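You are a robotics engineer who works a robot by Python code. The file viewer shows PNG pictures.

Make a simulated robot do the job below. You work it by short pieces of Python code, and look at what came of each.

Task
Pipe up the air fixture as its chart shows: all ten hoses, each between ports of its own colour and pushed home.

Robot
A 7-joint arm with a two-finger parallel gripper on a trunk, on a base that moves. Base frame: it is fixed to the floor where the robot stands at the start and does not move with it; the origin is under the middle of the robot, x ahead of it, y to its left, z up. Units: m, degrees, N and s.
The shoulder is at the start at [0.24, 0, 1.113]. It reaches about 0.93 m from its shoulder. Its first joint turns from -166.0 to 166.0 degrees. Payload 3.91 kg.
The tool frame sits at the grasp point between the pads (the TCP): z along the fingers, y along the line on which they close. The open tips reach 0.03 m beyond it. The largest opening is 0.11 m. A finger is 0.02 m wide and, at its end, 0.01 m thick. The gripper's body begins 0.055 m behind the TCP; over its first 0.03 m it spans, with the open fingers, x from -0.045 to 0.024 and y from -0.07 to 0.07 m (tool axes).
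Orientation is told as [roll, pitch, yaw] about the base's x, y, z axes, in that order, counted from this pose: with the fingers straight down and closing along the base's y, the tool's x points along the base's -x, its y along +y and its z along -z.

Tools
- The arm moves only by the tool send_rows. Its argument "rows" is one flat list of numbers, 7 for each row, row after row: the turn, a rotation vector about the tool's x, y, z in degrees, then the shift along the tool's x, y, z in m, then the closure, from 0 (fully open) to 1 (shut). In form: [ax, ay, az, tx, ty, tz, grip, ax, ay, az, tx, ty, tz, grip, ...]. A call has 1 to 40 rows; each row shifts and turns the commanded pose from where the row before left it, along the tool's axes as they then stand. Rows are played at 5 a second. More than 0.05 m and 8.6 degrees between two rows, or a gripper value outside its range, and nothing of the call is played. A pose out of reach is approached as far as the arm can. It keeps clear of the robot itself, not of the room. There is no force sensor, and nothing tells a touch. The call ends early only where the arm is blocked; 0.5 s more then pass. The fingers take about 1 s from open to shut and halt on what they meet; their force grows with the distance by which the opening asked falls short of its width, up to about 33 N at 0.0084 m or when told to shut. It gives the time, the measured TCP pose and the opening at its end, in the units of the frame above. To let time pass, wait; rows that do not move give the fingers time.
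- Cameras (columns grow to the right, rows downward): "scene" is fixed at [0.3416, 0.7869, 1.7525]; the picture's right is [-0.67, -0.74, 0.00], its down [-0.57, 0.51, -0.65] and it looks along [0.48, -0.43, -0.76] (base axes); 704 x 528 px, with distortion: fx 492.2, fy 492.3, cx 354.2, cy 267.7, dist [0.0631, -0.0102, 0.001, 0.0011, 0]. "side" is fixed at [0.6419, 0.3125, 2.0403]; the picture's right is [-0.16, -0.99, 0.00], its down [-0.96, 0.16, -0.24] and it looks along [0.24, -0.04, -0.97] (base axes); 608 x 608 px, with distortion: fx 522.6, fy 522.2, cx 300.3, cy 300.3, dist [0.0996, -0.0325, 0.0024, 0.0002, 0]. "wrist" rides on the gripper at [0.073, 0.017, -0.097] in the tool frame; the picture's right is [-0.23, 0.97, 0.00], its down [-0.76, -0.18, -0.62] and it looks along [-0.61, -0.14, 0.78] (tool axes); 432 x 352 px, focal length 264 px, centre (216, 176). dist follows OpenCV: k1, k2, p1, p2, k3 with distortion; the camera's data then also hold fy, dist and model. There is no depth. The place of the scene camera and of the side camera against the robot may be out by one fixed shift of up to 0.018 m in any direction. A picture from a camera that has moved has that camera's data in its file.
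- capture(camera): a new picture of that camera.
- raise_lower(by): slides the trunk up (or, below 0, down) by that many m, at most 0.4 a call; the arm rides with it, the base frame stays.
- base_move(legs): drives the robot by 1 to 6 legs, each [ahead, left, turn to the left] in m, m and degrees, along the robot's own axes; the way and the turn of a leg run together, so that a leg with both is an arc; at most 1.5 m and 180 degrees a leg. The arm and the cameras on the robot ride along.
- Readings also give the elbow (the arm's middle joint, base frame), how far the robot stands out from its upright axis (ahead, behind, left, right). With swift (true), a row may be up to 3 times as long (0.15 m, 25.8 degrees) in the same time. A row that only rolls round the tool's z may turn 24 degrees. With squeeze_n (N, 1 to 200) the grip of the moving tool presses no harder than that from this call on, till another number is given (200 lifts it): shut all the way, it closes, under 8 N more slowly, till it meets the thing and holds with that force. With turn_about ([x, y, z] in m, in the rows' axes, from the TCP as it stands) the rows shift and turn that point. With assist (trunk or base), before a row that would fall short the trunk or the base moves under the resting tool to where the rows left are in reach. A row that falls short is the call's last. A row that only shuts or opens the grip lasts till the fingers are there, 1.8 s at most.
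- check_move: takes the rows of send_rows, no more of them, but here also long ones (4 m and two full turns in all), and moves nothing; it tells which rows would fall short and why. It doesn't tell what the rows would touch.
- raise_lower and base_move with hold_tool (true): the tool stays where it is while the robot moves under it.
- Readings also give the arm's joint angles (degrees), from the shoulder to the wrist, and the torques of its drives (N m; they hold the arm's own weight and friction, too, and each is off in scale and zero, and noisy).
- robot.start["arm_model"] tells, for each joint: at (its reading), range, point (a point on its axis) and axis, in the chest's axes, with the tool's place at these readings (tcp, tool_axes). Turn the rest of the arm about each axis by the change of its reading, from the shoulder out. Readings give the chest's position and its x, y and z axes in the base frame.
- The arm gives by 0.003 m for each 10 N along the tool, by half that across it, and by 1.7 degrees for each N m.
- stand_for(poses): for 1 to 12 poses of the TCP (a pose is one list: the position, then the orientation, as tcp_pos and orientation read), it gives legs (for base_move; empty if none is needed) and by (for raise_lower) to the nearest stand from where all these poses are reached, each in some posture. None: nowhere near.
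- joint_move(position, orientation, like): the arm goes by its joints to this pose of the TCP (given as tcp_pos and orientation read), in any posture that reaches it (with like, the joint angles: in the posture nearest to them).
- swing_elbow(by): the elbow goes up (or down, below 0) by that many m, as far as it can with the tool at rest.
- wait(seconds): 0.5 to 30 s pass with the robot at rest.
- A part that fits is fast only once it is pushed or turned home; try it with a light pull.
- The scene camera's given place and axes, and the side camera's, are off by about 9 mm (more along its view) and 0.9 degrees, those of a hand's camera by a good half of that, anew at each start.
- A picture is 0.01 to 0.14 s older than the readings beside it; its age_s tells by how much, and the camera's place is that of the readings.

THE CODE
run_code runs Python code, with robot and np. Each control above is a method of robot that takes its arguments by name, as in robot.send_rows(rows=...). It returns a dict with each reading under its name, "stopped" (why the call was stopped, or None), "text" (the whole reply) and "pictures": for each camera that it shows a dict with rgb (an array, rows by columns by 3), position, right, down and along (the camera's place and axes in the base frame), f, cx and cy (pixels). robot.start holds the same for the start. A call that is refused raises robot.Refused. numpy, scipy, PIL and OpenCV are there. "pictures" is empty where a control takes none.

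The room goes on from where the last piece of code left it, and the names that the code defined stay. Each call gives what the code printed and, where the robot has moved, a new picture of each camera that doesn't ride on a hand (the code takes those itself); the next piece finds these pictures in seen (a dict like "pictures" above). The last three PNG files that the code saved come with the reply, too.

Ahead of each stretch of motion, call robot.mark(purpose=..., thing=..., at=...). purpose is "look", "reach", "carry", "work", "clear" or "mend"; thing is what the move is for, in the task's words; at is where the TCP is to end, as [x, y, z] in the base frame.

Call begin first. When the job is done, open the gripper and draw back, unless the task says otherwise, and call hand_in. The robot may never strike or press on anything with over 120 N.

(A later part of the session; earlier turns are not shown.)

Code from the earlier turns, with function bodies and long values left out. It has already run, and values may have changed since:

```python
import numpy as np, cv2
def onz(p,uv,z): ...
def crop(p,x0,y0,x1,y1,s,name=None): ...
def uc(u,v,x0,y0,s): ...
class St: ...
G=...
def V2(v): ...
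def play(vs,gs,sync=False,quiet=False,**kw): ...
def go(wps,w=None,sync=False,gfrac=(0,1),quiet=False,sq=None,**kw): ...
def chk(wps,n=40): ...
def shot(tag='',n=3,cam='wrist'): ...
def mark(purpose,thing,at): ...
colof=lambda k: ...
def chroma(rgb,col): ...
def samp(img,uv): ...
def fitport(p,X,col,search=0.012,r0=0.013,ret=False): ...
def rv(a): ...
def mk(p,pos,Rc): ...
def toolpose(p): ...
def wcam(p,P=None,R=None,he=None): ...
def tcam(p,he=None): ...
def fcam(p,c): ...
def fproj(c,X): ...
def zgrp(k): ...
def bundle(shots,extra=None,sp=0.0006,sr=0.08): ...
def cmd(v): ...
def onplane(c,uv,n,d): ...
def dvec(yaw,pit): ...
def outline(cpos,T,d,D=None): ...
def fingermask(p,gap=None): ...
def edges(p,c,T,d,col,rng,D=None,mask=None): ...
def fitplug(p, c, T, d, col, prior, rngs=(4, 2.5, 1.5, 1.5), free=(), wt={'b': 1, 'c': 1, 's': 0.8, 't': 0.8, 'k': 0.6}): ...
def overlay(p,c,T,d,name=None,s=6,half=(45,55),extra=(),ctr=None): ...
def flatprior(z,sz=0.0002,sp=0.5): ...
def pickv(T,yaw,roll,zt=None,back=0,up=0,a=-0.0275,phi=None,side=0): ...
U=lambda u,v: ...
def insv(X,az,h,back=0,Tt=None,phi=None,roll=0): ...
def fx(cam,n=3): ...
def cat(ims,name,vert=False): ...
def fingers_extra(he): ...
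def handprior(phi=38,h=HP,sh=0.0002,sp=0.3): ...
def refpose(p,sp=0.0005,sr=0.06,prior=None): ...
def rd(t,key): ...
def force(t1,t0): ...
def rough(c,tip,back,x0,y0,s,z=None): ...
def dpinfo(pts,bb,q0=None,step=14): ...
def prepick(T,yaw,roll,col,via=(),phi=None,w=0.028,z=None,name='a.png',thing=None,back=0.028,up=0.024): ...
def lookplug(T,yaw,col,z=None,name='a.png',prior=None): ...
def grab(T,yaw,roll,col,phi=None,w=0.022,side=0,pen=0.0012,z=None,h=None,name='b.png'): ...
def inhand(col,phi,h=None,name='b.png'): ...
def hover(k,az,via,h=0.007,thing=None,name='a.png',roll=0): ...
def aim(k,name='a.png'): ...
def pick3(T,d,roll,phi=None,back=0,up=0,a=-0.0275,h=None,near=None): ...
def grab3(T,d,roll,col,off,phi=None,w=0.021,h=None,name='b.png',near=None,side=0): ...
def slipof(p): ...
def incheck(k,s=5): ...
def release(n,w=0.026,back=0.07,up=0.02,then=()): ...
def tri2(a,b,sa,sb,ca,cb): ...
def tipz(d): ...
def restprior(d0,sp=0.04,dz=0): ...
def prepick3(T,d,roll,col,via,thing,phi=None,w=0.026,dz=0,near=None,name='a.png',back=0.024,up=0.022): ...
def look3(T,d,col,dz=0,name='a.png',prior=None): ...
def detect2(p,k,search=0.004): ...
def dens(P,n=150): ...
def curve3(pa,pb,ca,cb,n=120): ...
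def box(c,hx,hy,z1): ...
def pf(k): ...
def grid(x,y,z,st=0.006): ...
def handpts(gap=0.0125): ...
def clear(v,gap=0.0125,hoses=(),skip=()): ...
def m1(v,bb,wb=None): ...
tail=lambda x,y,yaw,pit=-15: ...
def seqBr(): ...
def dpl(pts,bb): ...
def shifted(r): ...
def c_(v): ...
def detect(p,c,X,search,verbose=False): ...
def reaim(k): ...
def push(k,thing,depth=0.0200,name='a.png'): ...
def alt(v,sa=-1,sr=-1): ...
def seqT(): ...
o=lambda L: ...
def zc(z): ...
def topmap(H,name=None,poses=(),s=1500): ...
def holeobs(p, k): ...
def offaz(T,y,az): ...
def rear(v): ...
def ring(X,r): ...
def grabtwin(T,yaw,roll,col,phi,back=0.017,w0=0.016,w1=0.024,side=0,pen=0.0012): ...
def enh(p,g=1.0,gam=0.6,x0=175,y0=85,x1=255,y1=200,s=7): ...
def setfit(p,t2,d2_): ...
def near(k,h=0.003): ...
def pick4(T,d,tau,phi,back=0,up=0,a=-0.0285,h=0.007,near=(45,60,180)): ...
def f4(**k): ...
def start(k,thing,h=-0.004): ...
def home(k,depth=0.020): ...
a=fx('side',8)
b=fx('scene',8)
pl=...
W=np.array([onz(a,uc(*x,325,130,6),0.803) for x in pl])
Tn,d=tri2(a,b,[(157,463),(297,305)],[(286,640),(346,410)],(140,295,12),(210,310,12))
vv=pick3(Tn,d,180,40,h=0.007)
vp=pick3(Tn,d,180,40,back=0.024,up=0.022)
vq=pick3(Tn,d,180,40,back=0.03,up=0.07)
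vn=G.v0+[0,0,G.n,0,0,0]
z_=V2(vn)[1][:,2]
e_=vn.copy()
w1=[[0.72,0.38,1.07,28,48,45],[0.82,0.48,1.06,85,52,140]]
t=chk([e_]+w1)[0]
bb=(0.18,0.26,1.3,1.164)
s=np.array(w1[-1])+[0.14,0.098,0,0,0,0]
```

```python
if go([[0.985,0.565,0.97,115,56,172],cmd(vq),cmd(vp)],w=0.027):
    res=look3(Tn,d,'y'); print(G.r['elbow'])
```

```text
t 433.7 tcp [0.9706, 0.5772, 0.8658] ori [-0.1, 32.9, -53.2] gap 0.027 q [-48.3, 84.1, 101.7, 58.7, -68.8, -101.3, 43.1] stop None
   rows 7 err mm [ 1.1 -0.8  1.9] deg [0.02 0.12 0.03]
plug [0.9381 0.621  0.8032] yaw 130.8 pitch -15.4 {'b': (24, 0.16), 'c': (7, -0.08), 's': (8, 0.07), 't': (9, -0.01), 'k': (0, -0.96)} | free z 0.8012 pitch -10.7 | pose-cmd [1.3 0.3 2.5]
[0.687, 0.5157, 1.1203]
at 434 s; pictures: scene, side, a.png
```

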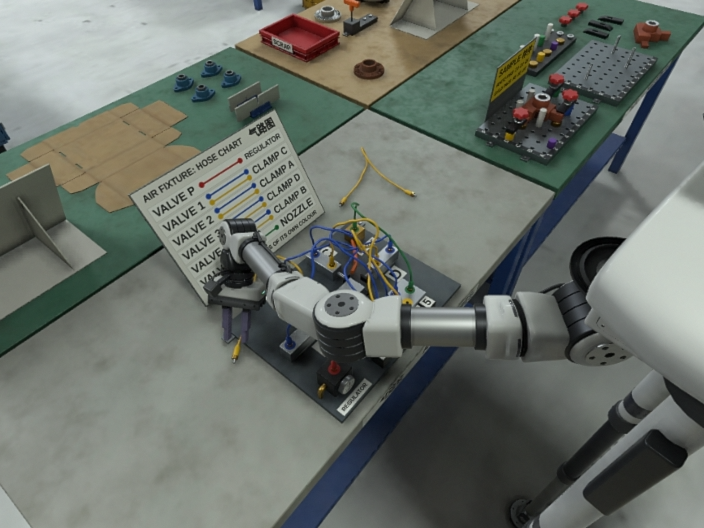

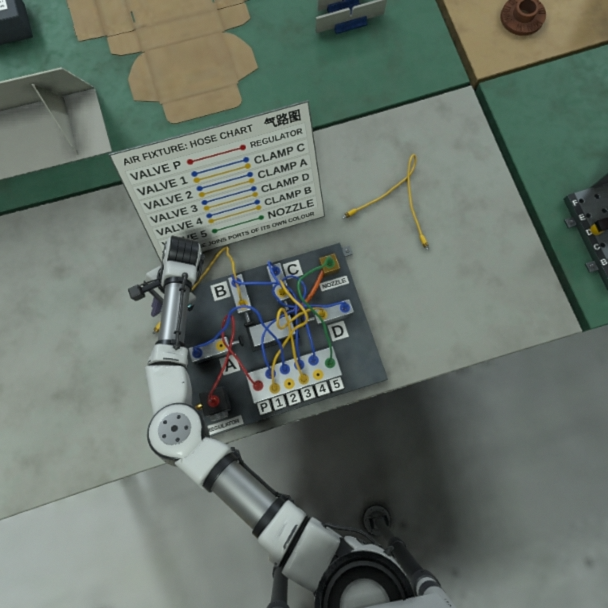

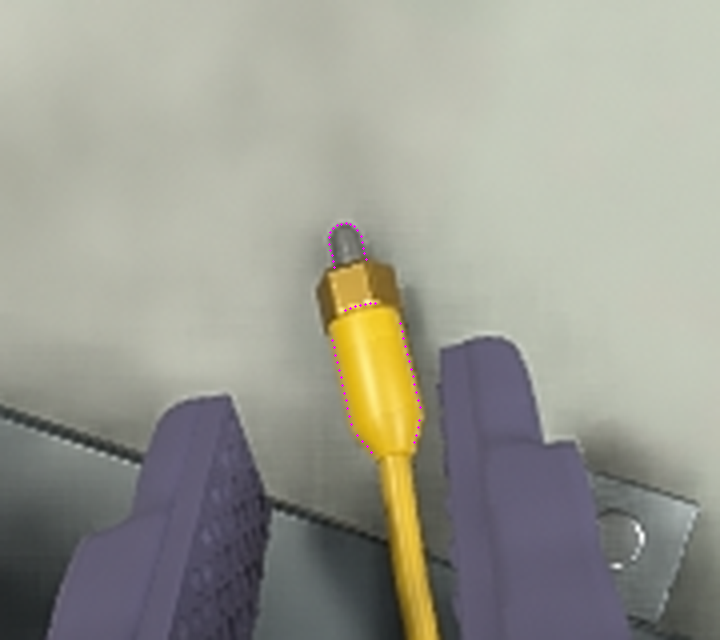

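```python
Tn,d=res; d=dvec(np.radians(130.3),np.radians(-16))
off_=0.7*G.preoff+0.3*G.off
vf=pick3(Tn,d,180,40,h=0.007); print(clear(vf,0.022)); vv_=vf.copy(); vv_[:3]-=off_; t=chk([vv_])[0]; print(t)
if t.startswith('every'): ok=grab3(Tn,d,180,'y',off_,phi=40,h=0.007,w=0.022); print(ok)
```

```text
{'fing': '4 bench', 'body': '48 box9', 'cam': '125 Ab', 'wrist': '90 Bb'}
every row is in reach
t 435.6 tcp [0.9637, 0.5928, 0.8342] ori [0.2, 33.9, -49.6] gap 0.0123 q [-47.4, 81.1, 102.5, 53.9, -67.1, -99.8, 42.1] stop None
   rows 6 err mm [3.1 0.3 1.3] deg [ 0.03 -0.19 -0.01]
h by pose 7.31
in hand [13.6386 -0.2633 47.821 ] a 28.5 dy -0.012 {'b': (0, None), 'c': (3, 0.07), 's': (7, -0.08), 't': (9, 0.31), 'k': (4, -0.59)} gap 0.0123 pose-cmd [ 2.6 -0.2  1.8] corner z 0.8038
free h 4.55 phi 38.8 {'b': (0, None), 'c': (3, 0.01), 's': (7, -0.09), 't': (9, 0.03), 'k': (5, -0.01)}
True
at 436 s; pictures: scene, side, b.png
```

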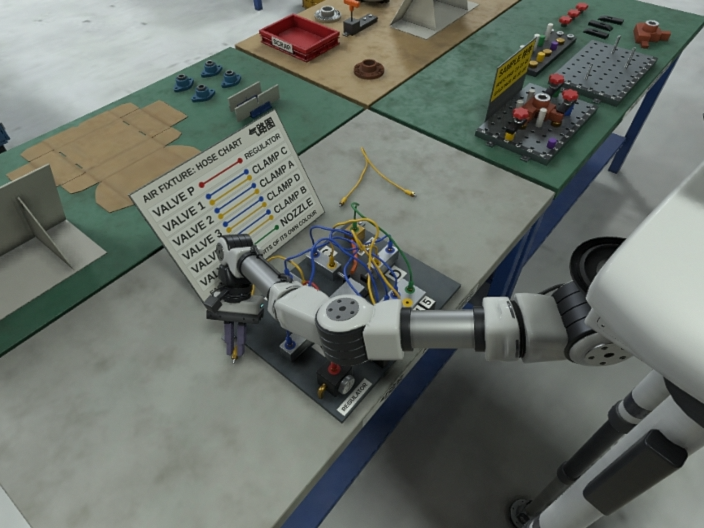

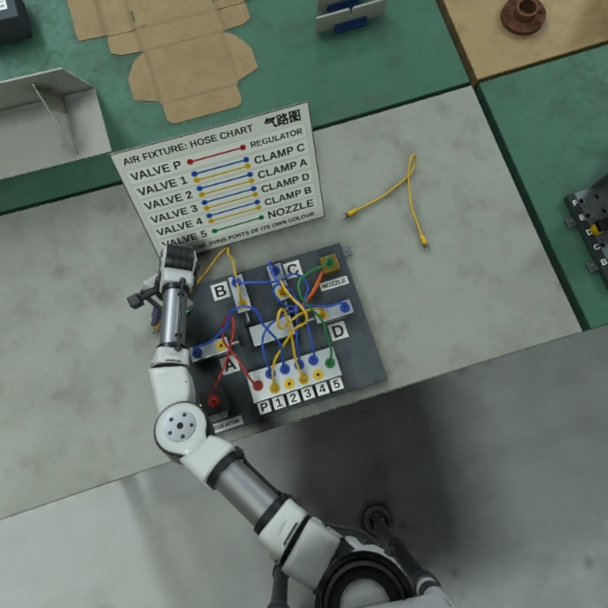

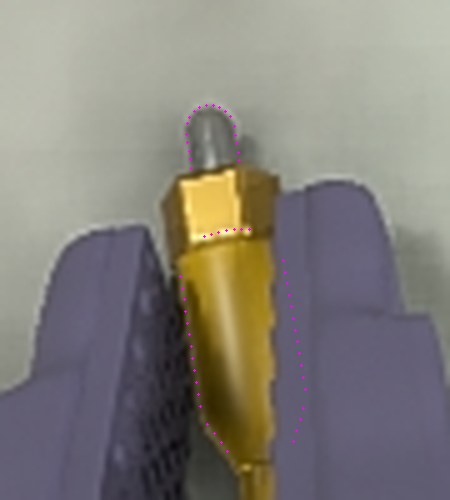

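```python
mark('carry','yellow hose from clamp B to valve 4',insv(G.X['4y'],10,-0.01))
w1=[[0.97,0.59,0.92,124,55,176],[0.99,0.57,1.07,80,54,115],[0.985,0.53,1.16,25,54,25]]
t=chk(w1)[0]; print(t)
for v in w1: print(rear(v).round(2))
if t.startswith('every') and go(w1):
    shifted(robot.base_move(legs=[[-0.113,-0.275,0]]))
a=fx('side',2); b=fx('scene',2)
cat([crop(a,170,210,380,410,4),crop(b,240,160,450,360,4)],'a.png')
```

```text
every row is in reach
[ 0.58 -0.77  0.26]
[ 0.46 -0.76  0.46]
[ 0.13 -0.24  0.96]
t 439.2 tcp [0.9866, 0.5299, 1.1617] ori [17.0, -32.3, -5.0] gap 0.0123 q [-70.8, 90.0, 66.0, 98.3, -66.0, -89.7, -21.3] stop None
   rows 15 err mm [ 1.6 -0.1  1.7] deg [-0.07 -0.11 -0.08]
t 442.2 tcp [0.8796, 0.2582, 1.1627] ori [17.1, -32.2, -4.9] gap 0.0123 q [-70.8, 90.0, 66.0, 98.4, -66.0, -89.8, -21.3] stop None
[0.0775, -0.0144, 1.4] [0.2198, -0.0077, 1.1659] [-0.681, 0.001]
at 442 s; pictures: scene, side, a.png
```

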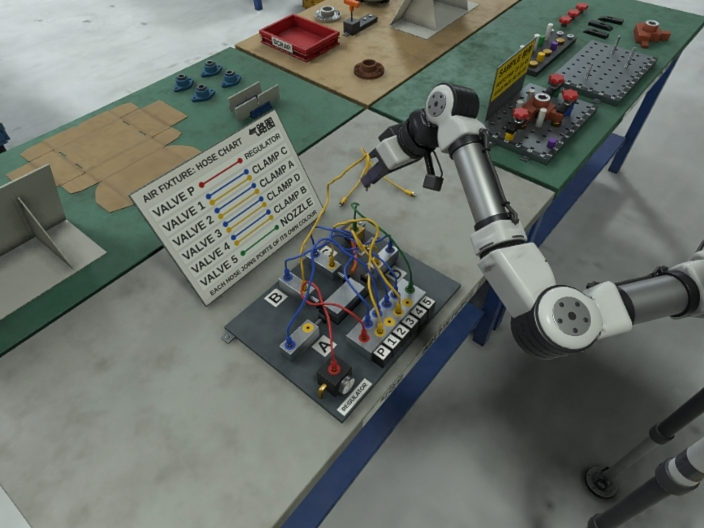

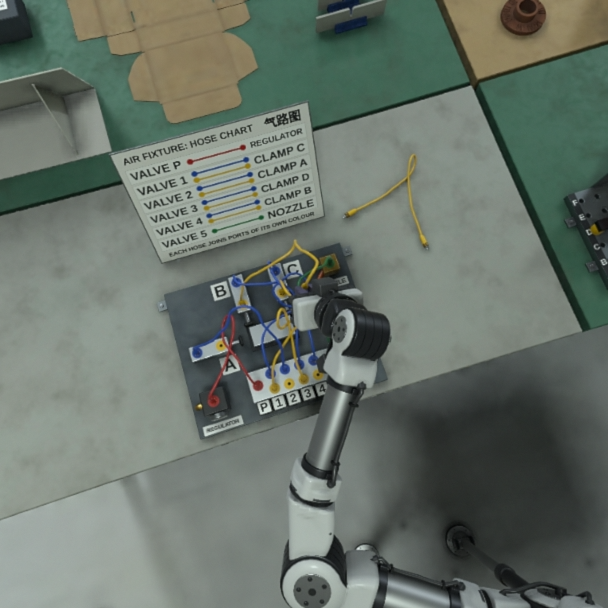

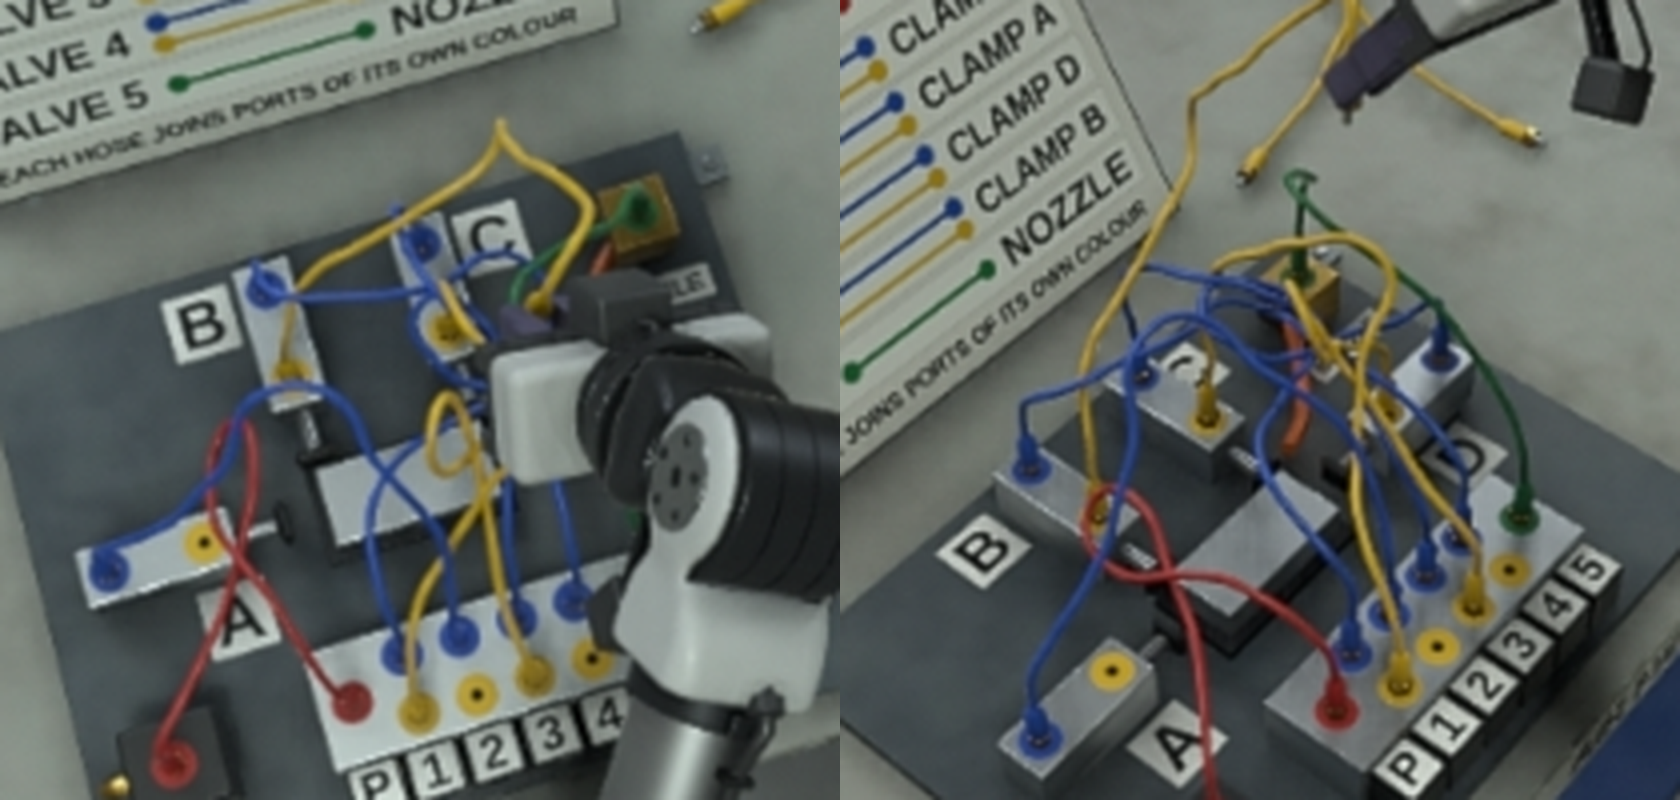

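```python
w2=[[0.77,0.248,1.07,14,52,5],cmd(insv(G.X['4y'],12,0.06,back=0.012)),cmd(insv(G.X['4y'],12,0.025)),cmd(insv(G.X['4y'],12,0.009))]
print(clear(insv(G.X['4y'],12,-0.011)))
t=chk(w2+[cmd(insv(G.X['4y'],12,-0.021))])[0]; print(t)
if t.startswith('every') and go(w2): p=aim('4y')
a=fx('side',2); b=fx('scene',2)
cat([crop(a,170,230,380,430,4),crop(b,260,180,470,380,4)],'b.png')
```

```text
{'fing': '5 box0', 'body': '51 3y', 'cam': '88 bench', 'wrist': '121 box1'}
every row is in reach
t 444.2 tcp [0.7521, 0.2484, 0.9053] ori [0.2, -40.1, 11.7] gap 0.0123 q [-102.7, 56.8, 90.9, 125.4, -42.3, -72.5, -28.8] stop None
   rows 8 err mm [ 1.9  0.2 -0.7] deg [ 0.17 -0.07 -0.17]
seen {'2y': (72, np.float64(11.85)), '4y': (72, np.float64(11.81))} pose corr [-0.1 -0.6  0.2] pose-cmd [ 2.2 -0.7  1. ]
tip-port mm [ 0.25 -0.64  9.04] slip [-0.17  0.08 -0.12] {'b': (0, None), 'c': (3, -0.06), 's': (7, 0.08), 't': (9, 0.06), 'k': (4, -0.07)}
at 444 s; pictures: scene, side, a.png, b.png
```

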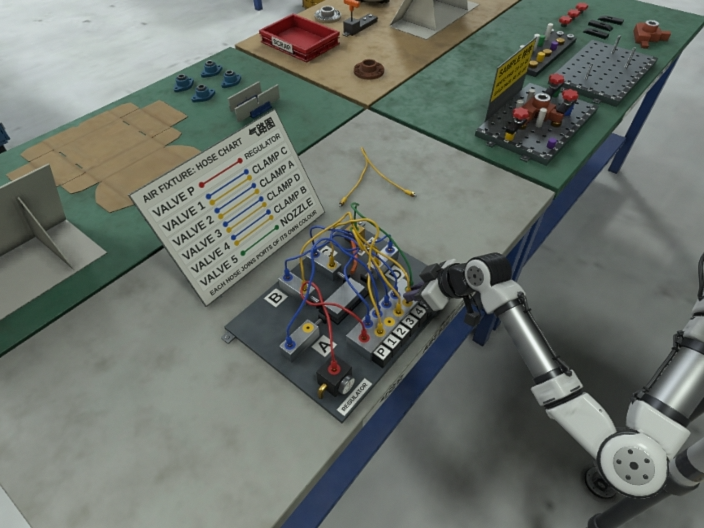

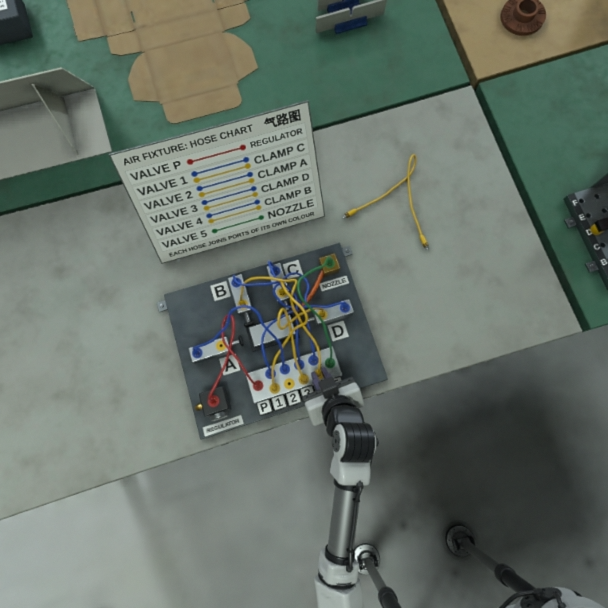

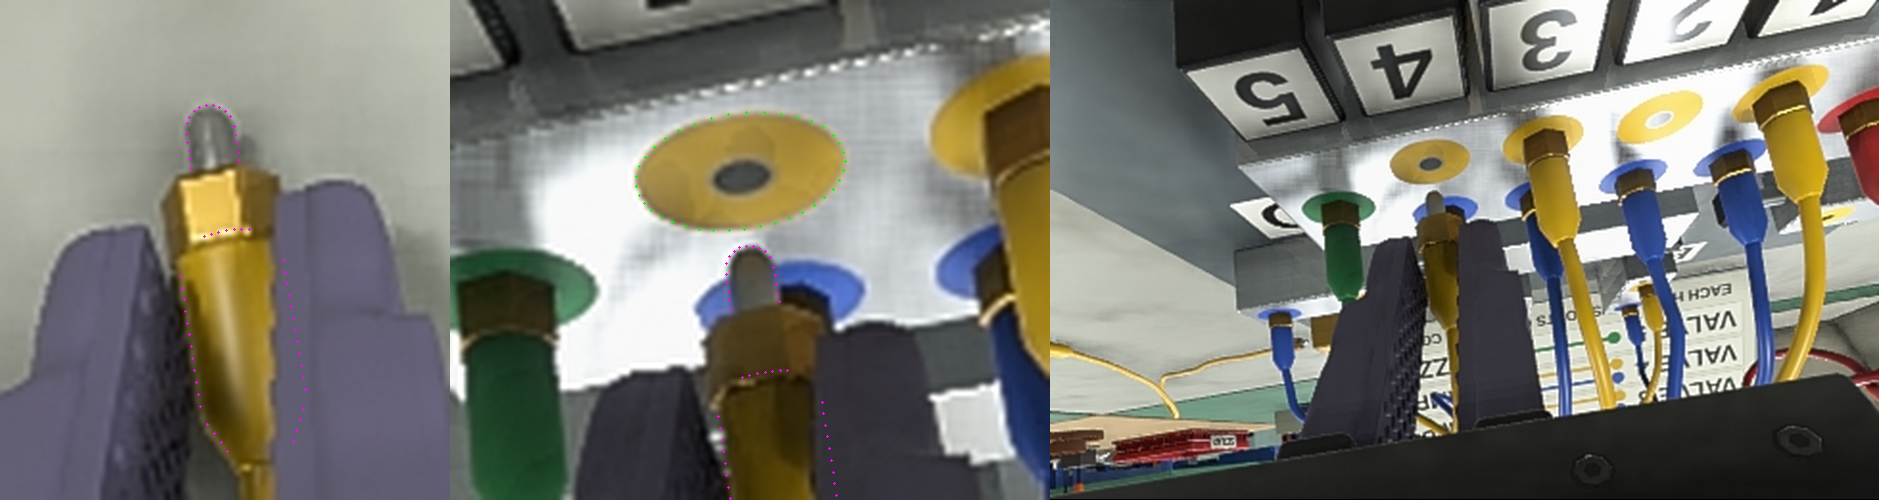

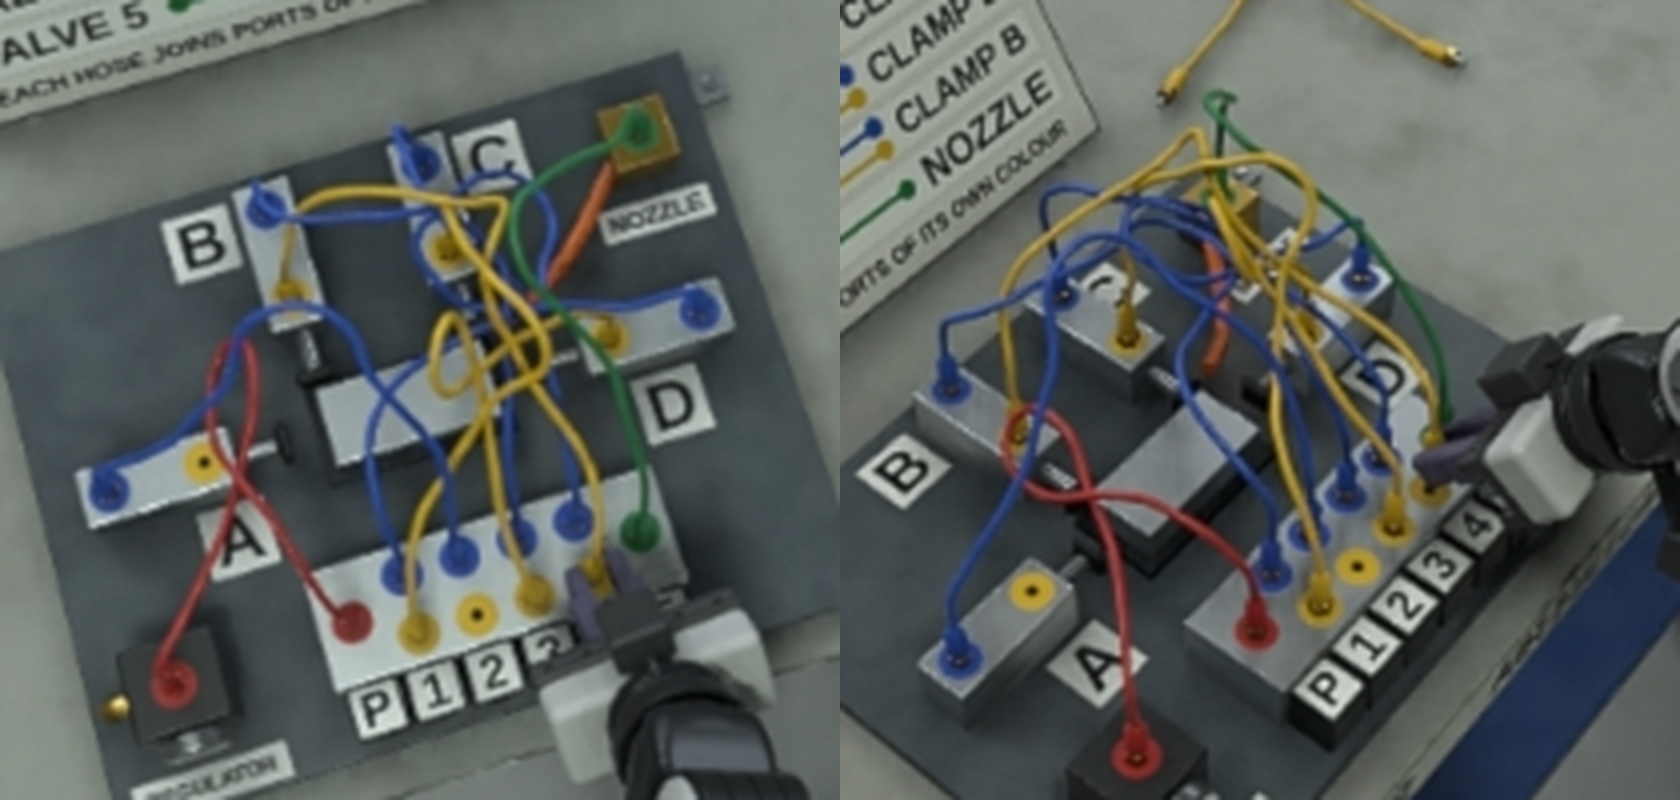

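```python
if start('4y','yellow plug into valve 4'):
    print(home('4y'),G.done)
a=fx('side',5); b=fx('scene',5)
cat([crop(a,330,180,390,240,12),crop(b,320,165,380,225,12)],'c.png')
```

```text
seen 2 tip-port mm [ 0.67 -0.07 -0.95] slip mm -1.6 F [3.1 0.1 3.2] gap 0.0123
  hand at -2.55
  seen 2 tip-port mm [ 0.59  0.07 -9.94] slip mm -0.2 F [-1.1 -3.4 26.3] gap 0.0123
  hand at -10.14
  seen 2 tip-port mm [-0.09 -0.01 -9.93] slip mm -0.3 F [ 0.9  0.9 -4.1] gap 0.0123
t 447.2 tcp [0.7523, 0.2481, 0.8868] ori [0.2, -39.9, 11.6] gap 0.0123 q [-103.7, 55.1, 93.0, 124.4, -40.3, -71.0, -27.8] stop None
  hand at -10.23
True {'Bb', 'Cy', '1y', 'Db', '3b', 'Dy', '3y', '5', '2b', 'N', 'P', 'By', '1b', '4b', '4y', 'R', 'Ab', 'Cb'}
at 447 s; pictures: scene, side, a.png, b.png, c.png
```

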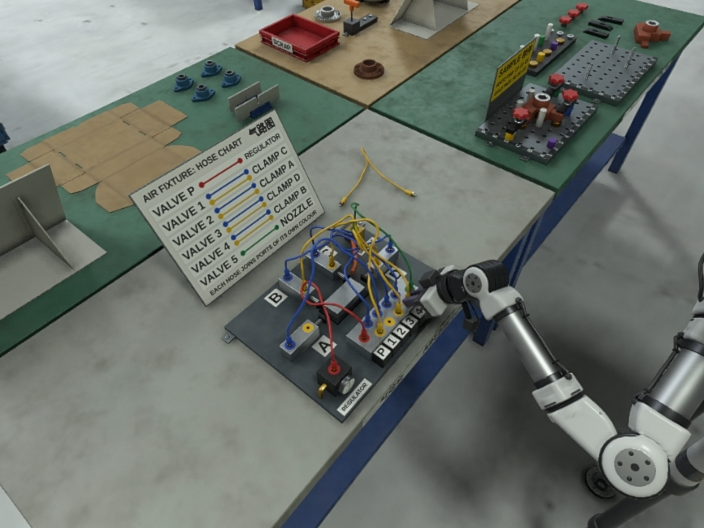

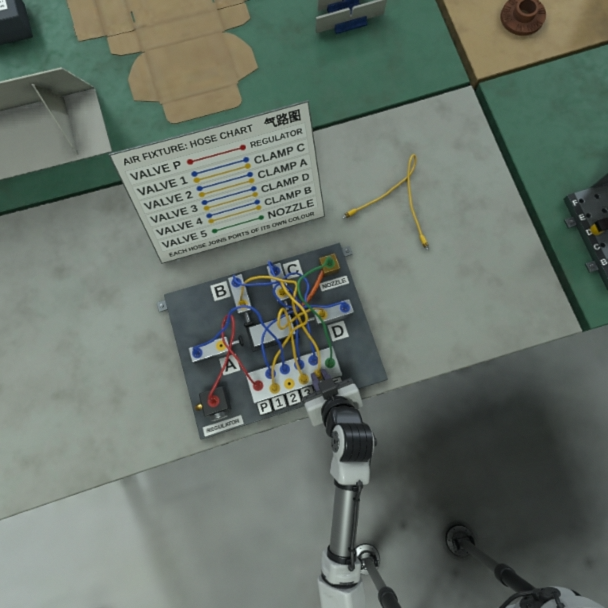

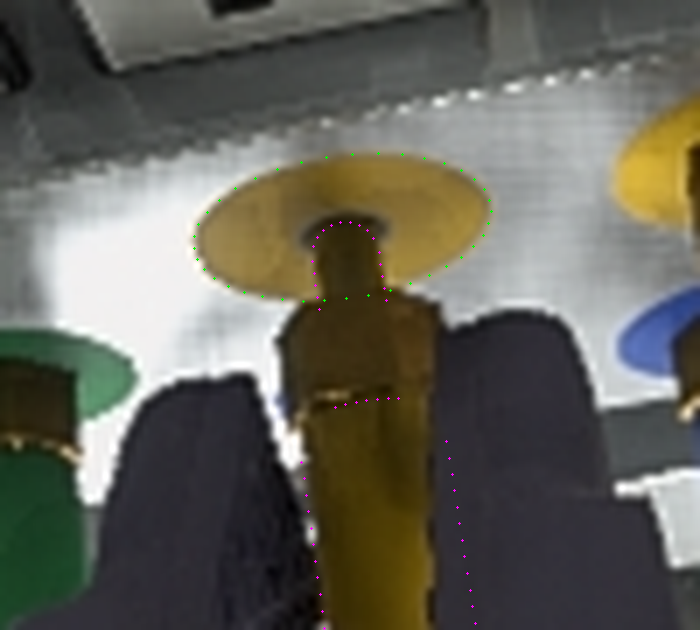

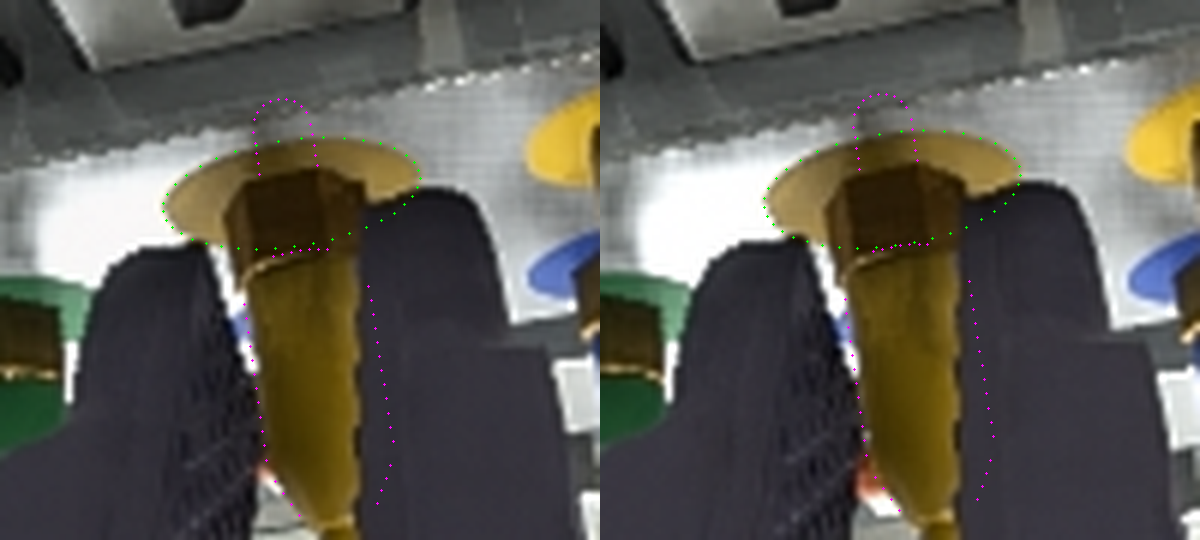

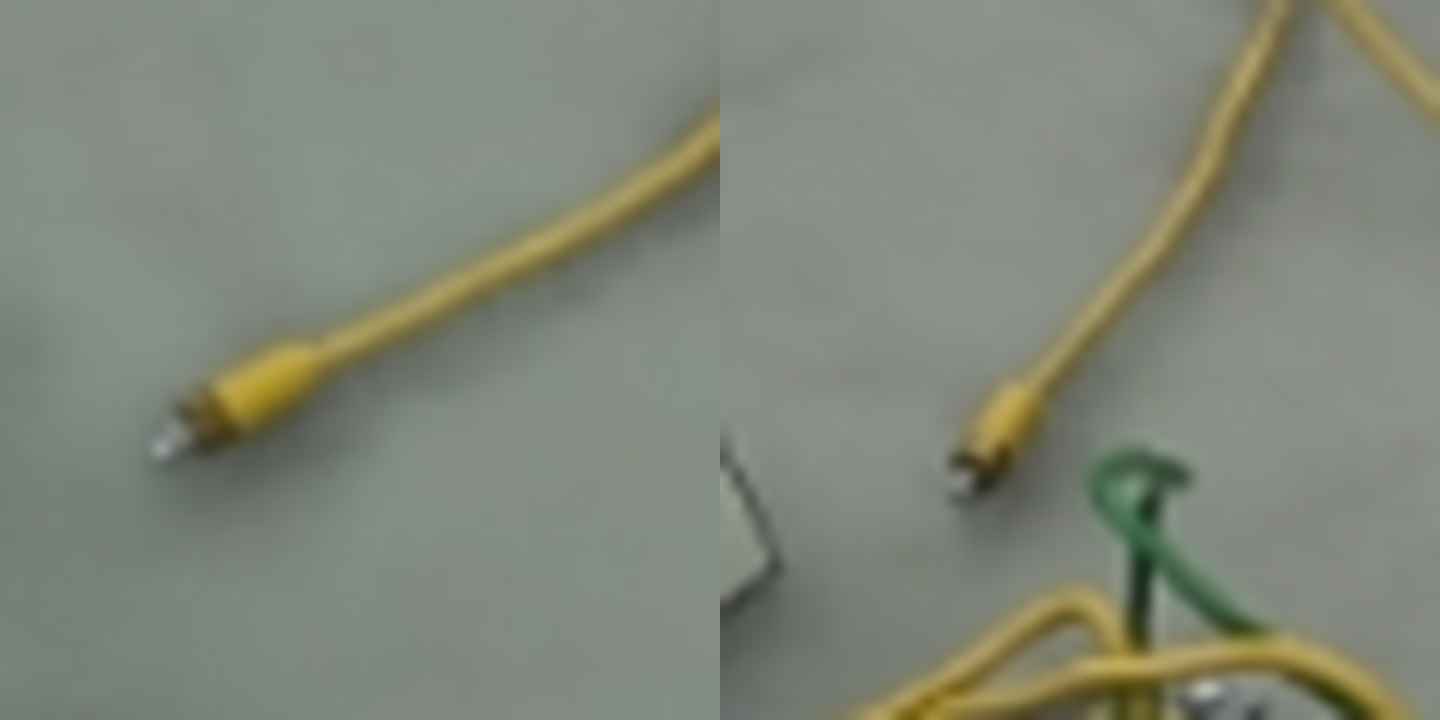

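```python
TY,yY=rough(a,(152,457),(325,350),330,180,12); print(TY,yY)
tri2(a,b,[(152,457),(325,350)],[(232,497),(320,385)],(330,180,12),(320,165,12))
for bx in (0.27,0.31,0.35):
    print(bx,[(by,round(m1(pickv(TY,yY,180,phi=40),(bx,by,1,1.164))),round(m1(pickv(TY,yY,180,phi=40,back=0.028,up=0.024),(bx,by,1,1.164))),round(m1(pickv(TY,yY,180,phi=40,back=0.04,up=0.09),(bx,by,1,1.164)))) for by in (-0.32,-0.24,-0.16,-0.08,0.0)])
print(clear(pickv(TY,yY,180,phi=40),0.028))
```

```text
[1.156  0.1185 0.8058] 113.5161468899403
tip [1.1561 0.119  0.8069] len 44.6 yaw 111.8 pitch 0.2 [-0.2 -0.2  0.2  0.1  0.2  0.2 -0.2 -0.1]
0.27 [(-0.32, -99, -99, -99), (-0.24, -99, -99, -99), (-0.16, -99, -99, -99), (-0.08, -99, -99, -99), (0.0, -99, -99, -99)]
0.31 [(-0.32, -99, -99, -99), (-0.24, -99, -99, -99), (-0.16, 21, -99, 15), (-0.08, 16, 15, 11), (0.0, 14, -99, 7)]
0.35 [(-0.32, -99, 25, 21), (-0.24, 22, 20, 16), (-0.16, 18, 15, 15), (-0.08, 14, 15, 11), (0.0, 14, 13, 8)]
{'fing': '0 bench', 'body': '29 bench', 'cam': '124 bench', 'wrist': '63 bench'}
at 447 s; pictures: none, as the robot has not moved
```

```python
vn=G.v0+[0,0,G.n,0,0,0]; z_=V2(vn)[1][:,2]; e_=vn.copy(); e_[:3]+=-0.07*z_+[0,0,0.025]
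w1=[[0.74,0.20,1.05,35,45,55],[0.86,0.17,1.08,80,38,165]]
t=chk([e_]+w1)[0]; print(t)
vf=pickv(TY,yY,180,phi=40)
if t.startswith('every'):
    mark('clear','yellow plug in valve 4',e_[:3])
    if release(G.n,w=0.021,back=0.07,up=0.025):
        mark('reach','last yellow hose',vf)
        if go(w1,w=0.028):
            shifted(robot.base_move(legs=[[0.29,-0.222,0]]))
            via=[[1.18,0.0,0.98,100,40,180]]
            t=chk(via+[cmd(pickv(TY,yY,180,phi=40,back=0.048,up=0.07)),cmd(pickv(TY,yY,180,phi=40,back=0.028,up=0.024)),cmd(pickv(TY,yY,180,phi=40,up=-0.001))])[0]; print(t)
            if t.startswith('every'): res=prepick(TY,yY,180,'y',via=via,phi=40,w=0.028); print(G.r['elbow'])
```

```text
every row is in reach
t 449.5 tcp [0.7081, 0.2396, 0.9644] ori [0.2, -39.8, 11.5] gap 0.0217 q [-107.1, 60.3, 85.8, 134.7, -49.5, -78.9, -30.6] stop None
   rows 6 err mm [ 2.1  0.1 -0.4] deg [ 0.11  0.23 -0.37]
t 453.7 tcp [0.8603, 0.1711, 1.0806] ori [18.0, 49.6, -76.4] gap 0.0284 q [-49.6, 110.6, 101.6, 100.0, -66.5, -106.6, 41.1] stop None
   rows 18 err mm [0.3 1.1 0.6] deg [-0.02  0.21  0.33]
t 456.1 tcp [1.1603, -0.044, 1.0807] ori [18.4, 49.5, -76.3] gap 0.0284 q [-49.6, 110.6, 101.6, 100.1, -66.5, -106.6, 41.0] stop None
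[0.3783, -0.2234, 1.3] [0.516, -0.2203, 1.1656] [-0.68, 0.002]
every row is in reach
t 457.9 tcp [1.1828, 0.0498, 0.851] ori [-0.1, 50.3, -66.6] gap 0.0284 q [-36.2, 87.1, 118.5, 57.1, -67.6, -100.5, 44.1] stop None
   rows 7 err mm [-0.1 -2.3  0.6] deg [ 0.25  0.18 -0.04]
plug [1.1549 0.1181 0.8057] yaw 112.0 {'b': (22, -0.06), 'c': (8, 0.22), 's': (7, 0.01), 't': (9, 0.02), 'k': (3, 0.35)} | free fit z 0.8041 pitch 0.9 | pose-cmd [ 1.1 -2.4  1. ]
[0.922, -0.0281, 1.1275]
at 458 s; pictures: scene, side, a.png
```

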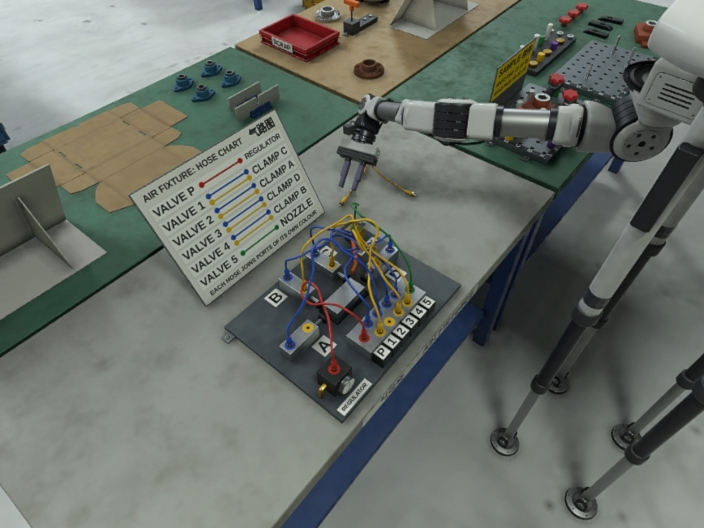

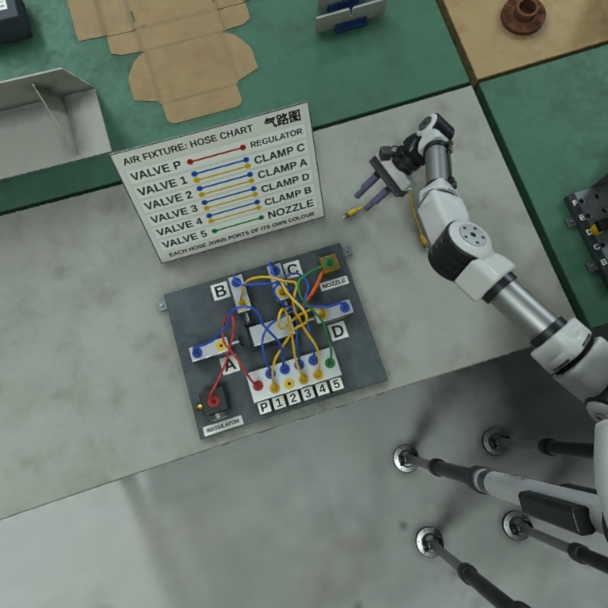

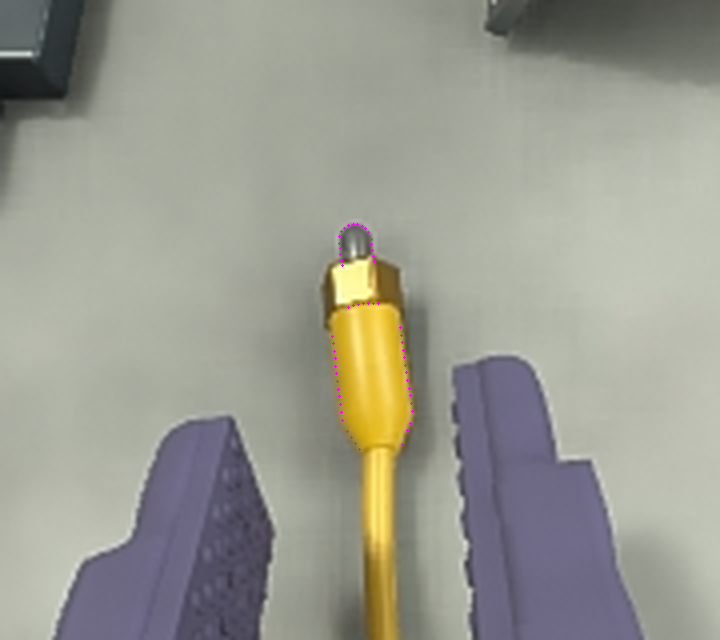

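```python
ok=grab(res[0]-0.0008*dvec(np.radians(res[1]),0),res[1],180,'y',phi=40); print(ok,G.r['finger_gap'])
w1=[[1.175,0.06,0.90,108,40,180],[1.20,-0.06,1.07,72,32,168],[1.25,-0.17,1.27,15,24,125]]
t=chk(w1)[0]; print(t)
if 0.0105<G.r['finger_gap']<0.0135 and t.startswith('every'):
    mark('carry','last yellow hose to valve 2',insv(G.X['2y'],4,-0.01))
    if go(w1):
        shifted(robot.base_move(legs=[[-0.297,0.125,0]]))
w2=[[0.97,-0.03,1.20,-5,34,80],[0.89,0.06,1.11,-15,42,55],[0.77,0.17,1.03,-12,46,35]]
w3=[[0.695,0.28,0.98,-3,49,12],cmd(insv(G.X['2y'],4,0.03,back=0.02)),cmd(insv(G.X['2y'],4,-0.021))]
print(chk(w2+w3)[0])
for v in w2+w3[:1]: print(rear(v).round(2))
```

```text
t 460.4 tcp [1.1706, 0.0782, 0.8271] ori [0.1, 50.2, -67.8] gap 0.0124 q [-38.5, 86.2, 121.3, 57.7, -66.8, -96.4, 44.6] stop None
   rows 6 err mm [-0.2 -0.3  1.9] deg [0.21 0.02 0.09]
in hand [12.7467 -0.026  48.4112] a 28.3 dy -0.013 {'b': (0, None), 'c': (4, 0.06), 's': (9, 0.18), 't': (9, -0.19), 'k': (5, 0.48)} gap 0.0124 pose-cmd [ 0.7 -0.8  2.1] corner z 0.8001
True 0.0124
every row is in reach
t 463.9 tcp [1.2509, -0.1701, 1.2695] ori [61.4, 31.4, -90.9] gap 0.0124 q [-54.4, 103.8, 72.0, 105.9, -47.4, -77.4, 55.4] stop None
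   rows 15 err mm [ 0.9 -0.1 -0.5] deg [-0.2   0.07  0.04]
t 466.7 tcp [0.9539, -0.048, 1.2708] ori [61.4, 31.4, -90.9] gap 0.0124 q [-54.3, 103.9, 72.0, 105.7, -47.4, -77.4, 55.4] stop None
[0.0806, -0.1037, 0.9] [0.2207, -0.1024, 1.1644] [-0.68, 0.002]
every row is in reach
[-0.63 -0.58  0.52]
[-0.45 -0.43  0.79]
[-0.23 -0.33  0.92]
[-0.04 -0.13  0.99]
at 468 s; pictures: scene, side, b.png
```

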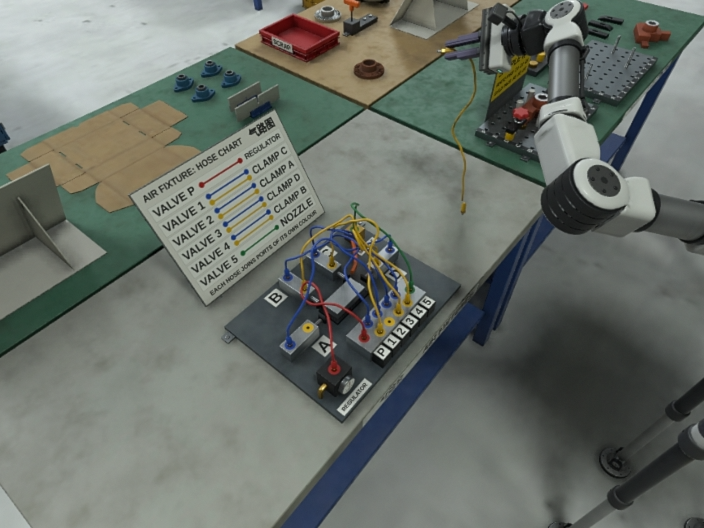

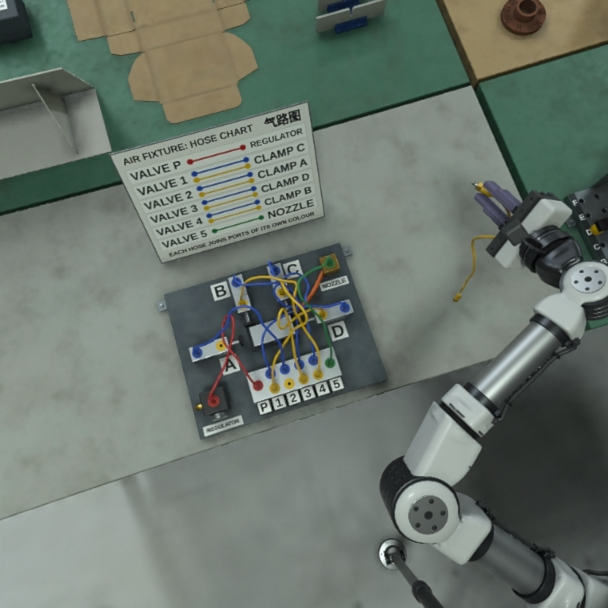

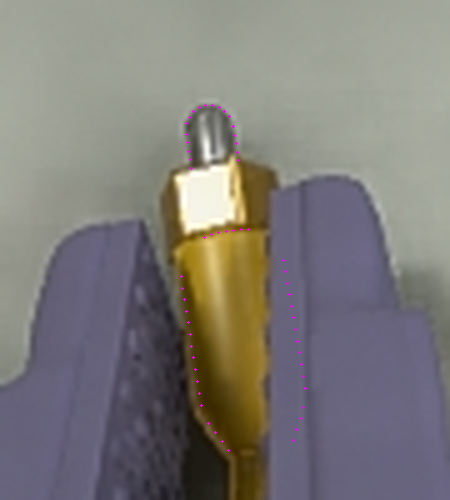

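```python
w2=[[1.02,-0.03,1.21,8,38,85],[0.92,0.05,1.12,0,46,60],[0.77,0.15,1.04,-6,47,40]]
for v in w2: print(rear(v).round(2))
t=chk(w2)[0]; print(t)
if t.startswith('every'): go(w2)
a=fx('side',1); b=fx('scene',1)
cat([crop(a,280,240,500,440,4),crop(b,350,170,550,370,4)],'a.png')
```

```text
[-0.47 -0.71  0.52]
[-0.3  -0.56  0.77]
[-0.2  -0.39  0.9 ]
every row is in reach
t 476.0 tcp [0.771, 0.1482, 1.0398] ori [31.2, -31.4, -55.1] gap 0.0124 q [-93.0, 61.0, 67.3, 122.4, -66.0, -80.6, 30.4] stop None
   rows 14 err mm [ 1.  -1.8 -0.2] deg [ 0.21 -0.13 -0.04]
at 476 s; pictures: scene, side, a.png
```

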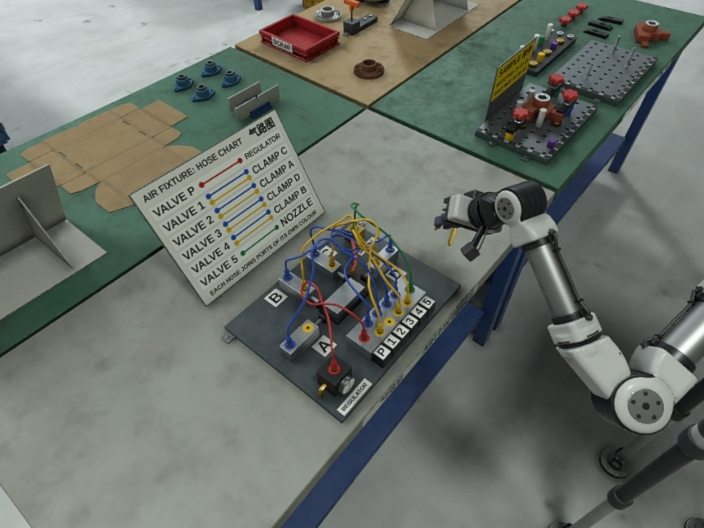

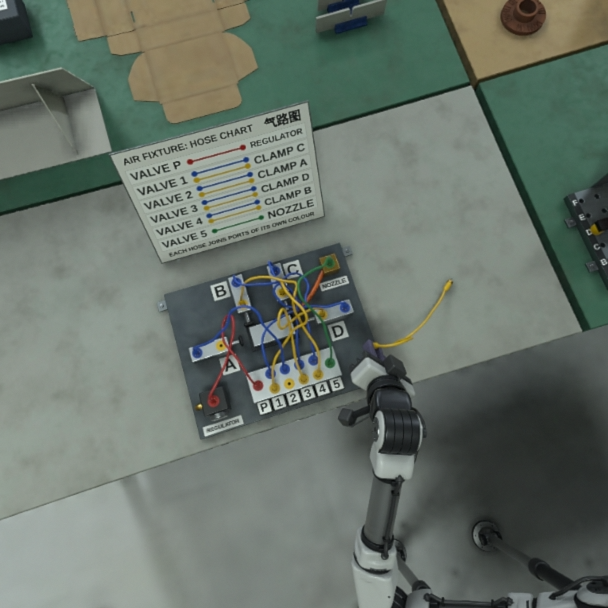

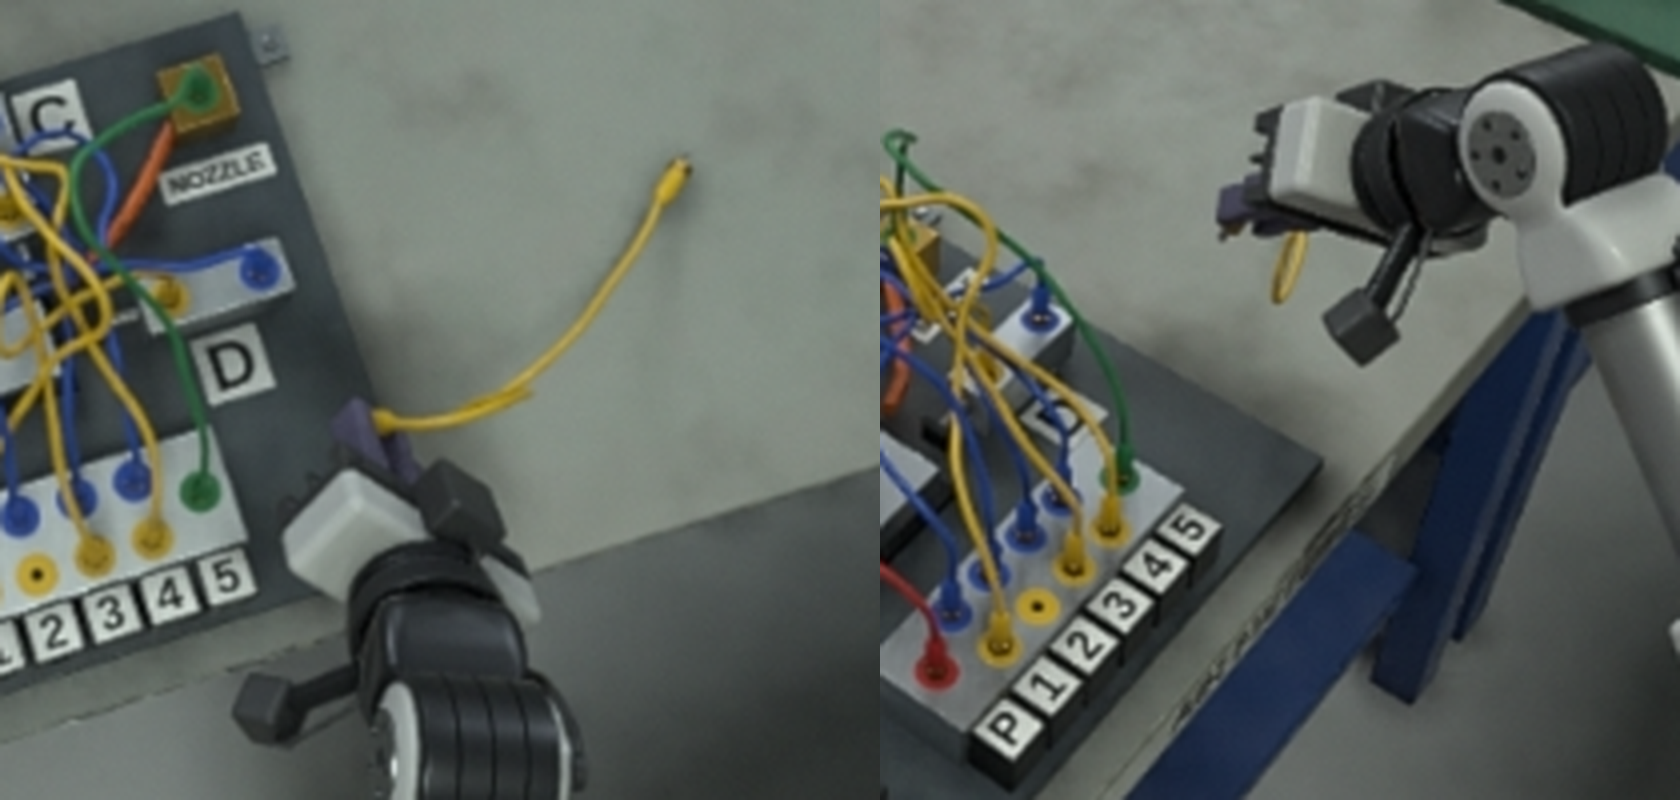

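```python
w3=[[0.70,0.265,0.985,0,49,16],cmd(insv(G.X['2y'],6,0.035,back=0.018)),cmd(insv(G.X['2y'],6,0.009))]
print(clear(insv(G.X['2y'],6,-0.011)))
t=chk(w3+[cmd(insv(G.X['2y'],6,-0.021))])[0]; print(t)
if t.startswith('every') and go(w3): p=aim('2y')
a=fx('side',2); b=fx('scene',2)
cat([crop(a,250,250,470,450,4),crop(b,330,180,530,380,4)],'b.png')
```

```text
{'fing': '4 box0', 'body': '50 1y', 'cam': '88 bench', 'wrist': '122 box1'}
every row is in reach
t 478.3 tcp [0.7431, 0.3157, 0.9027] ori [0.0, -39.9, 6.1] gap 0.0124 q [-100.4, 48.3, 68.3, 102.1, -56.8, -74.9, 10.3] stop None
   rows 9 err mm [ 3.3 -1.8 -3.1] deg [-0.01  0.1   0.1 ]
seen {'2y': (52, np.float64(11.61))} pose corr [ 0.3 -0.8  0.7] pose-cmd [ 3.5 -2.  -1.1]
tip-port mm [ 1.36 -1.99  6.81] slip [-0.2   0.18 -0.43] {'b': (0, None), 'c': (3, 0.02), 's': (7, 0.39), 't': (7, -0.16), 'k': (6, 0.14)}
at 478 s; pictures: scene, side, a.png, b.png
```

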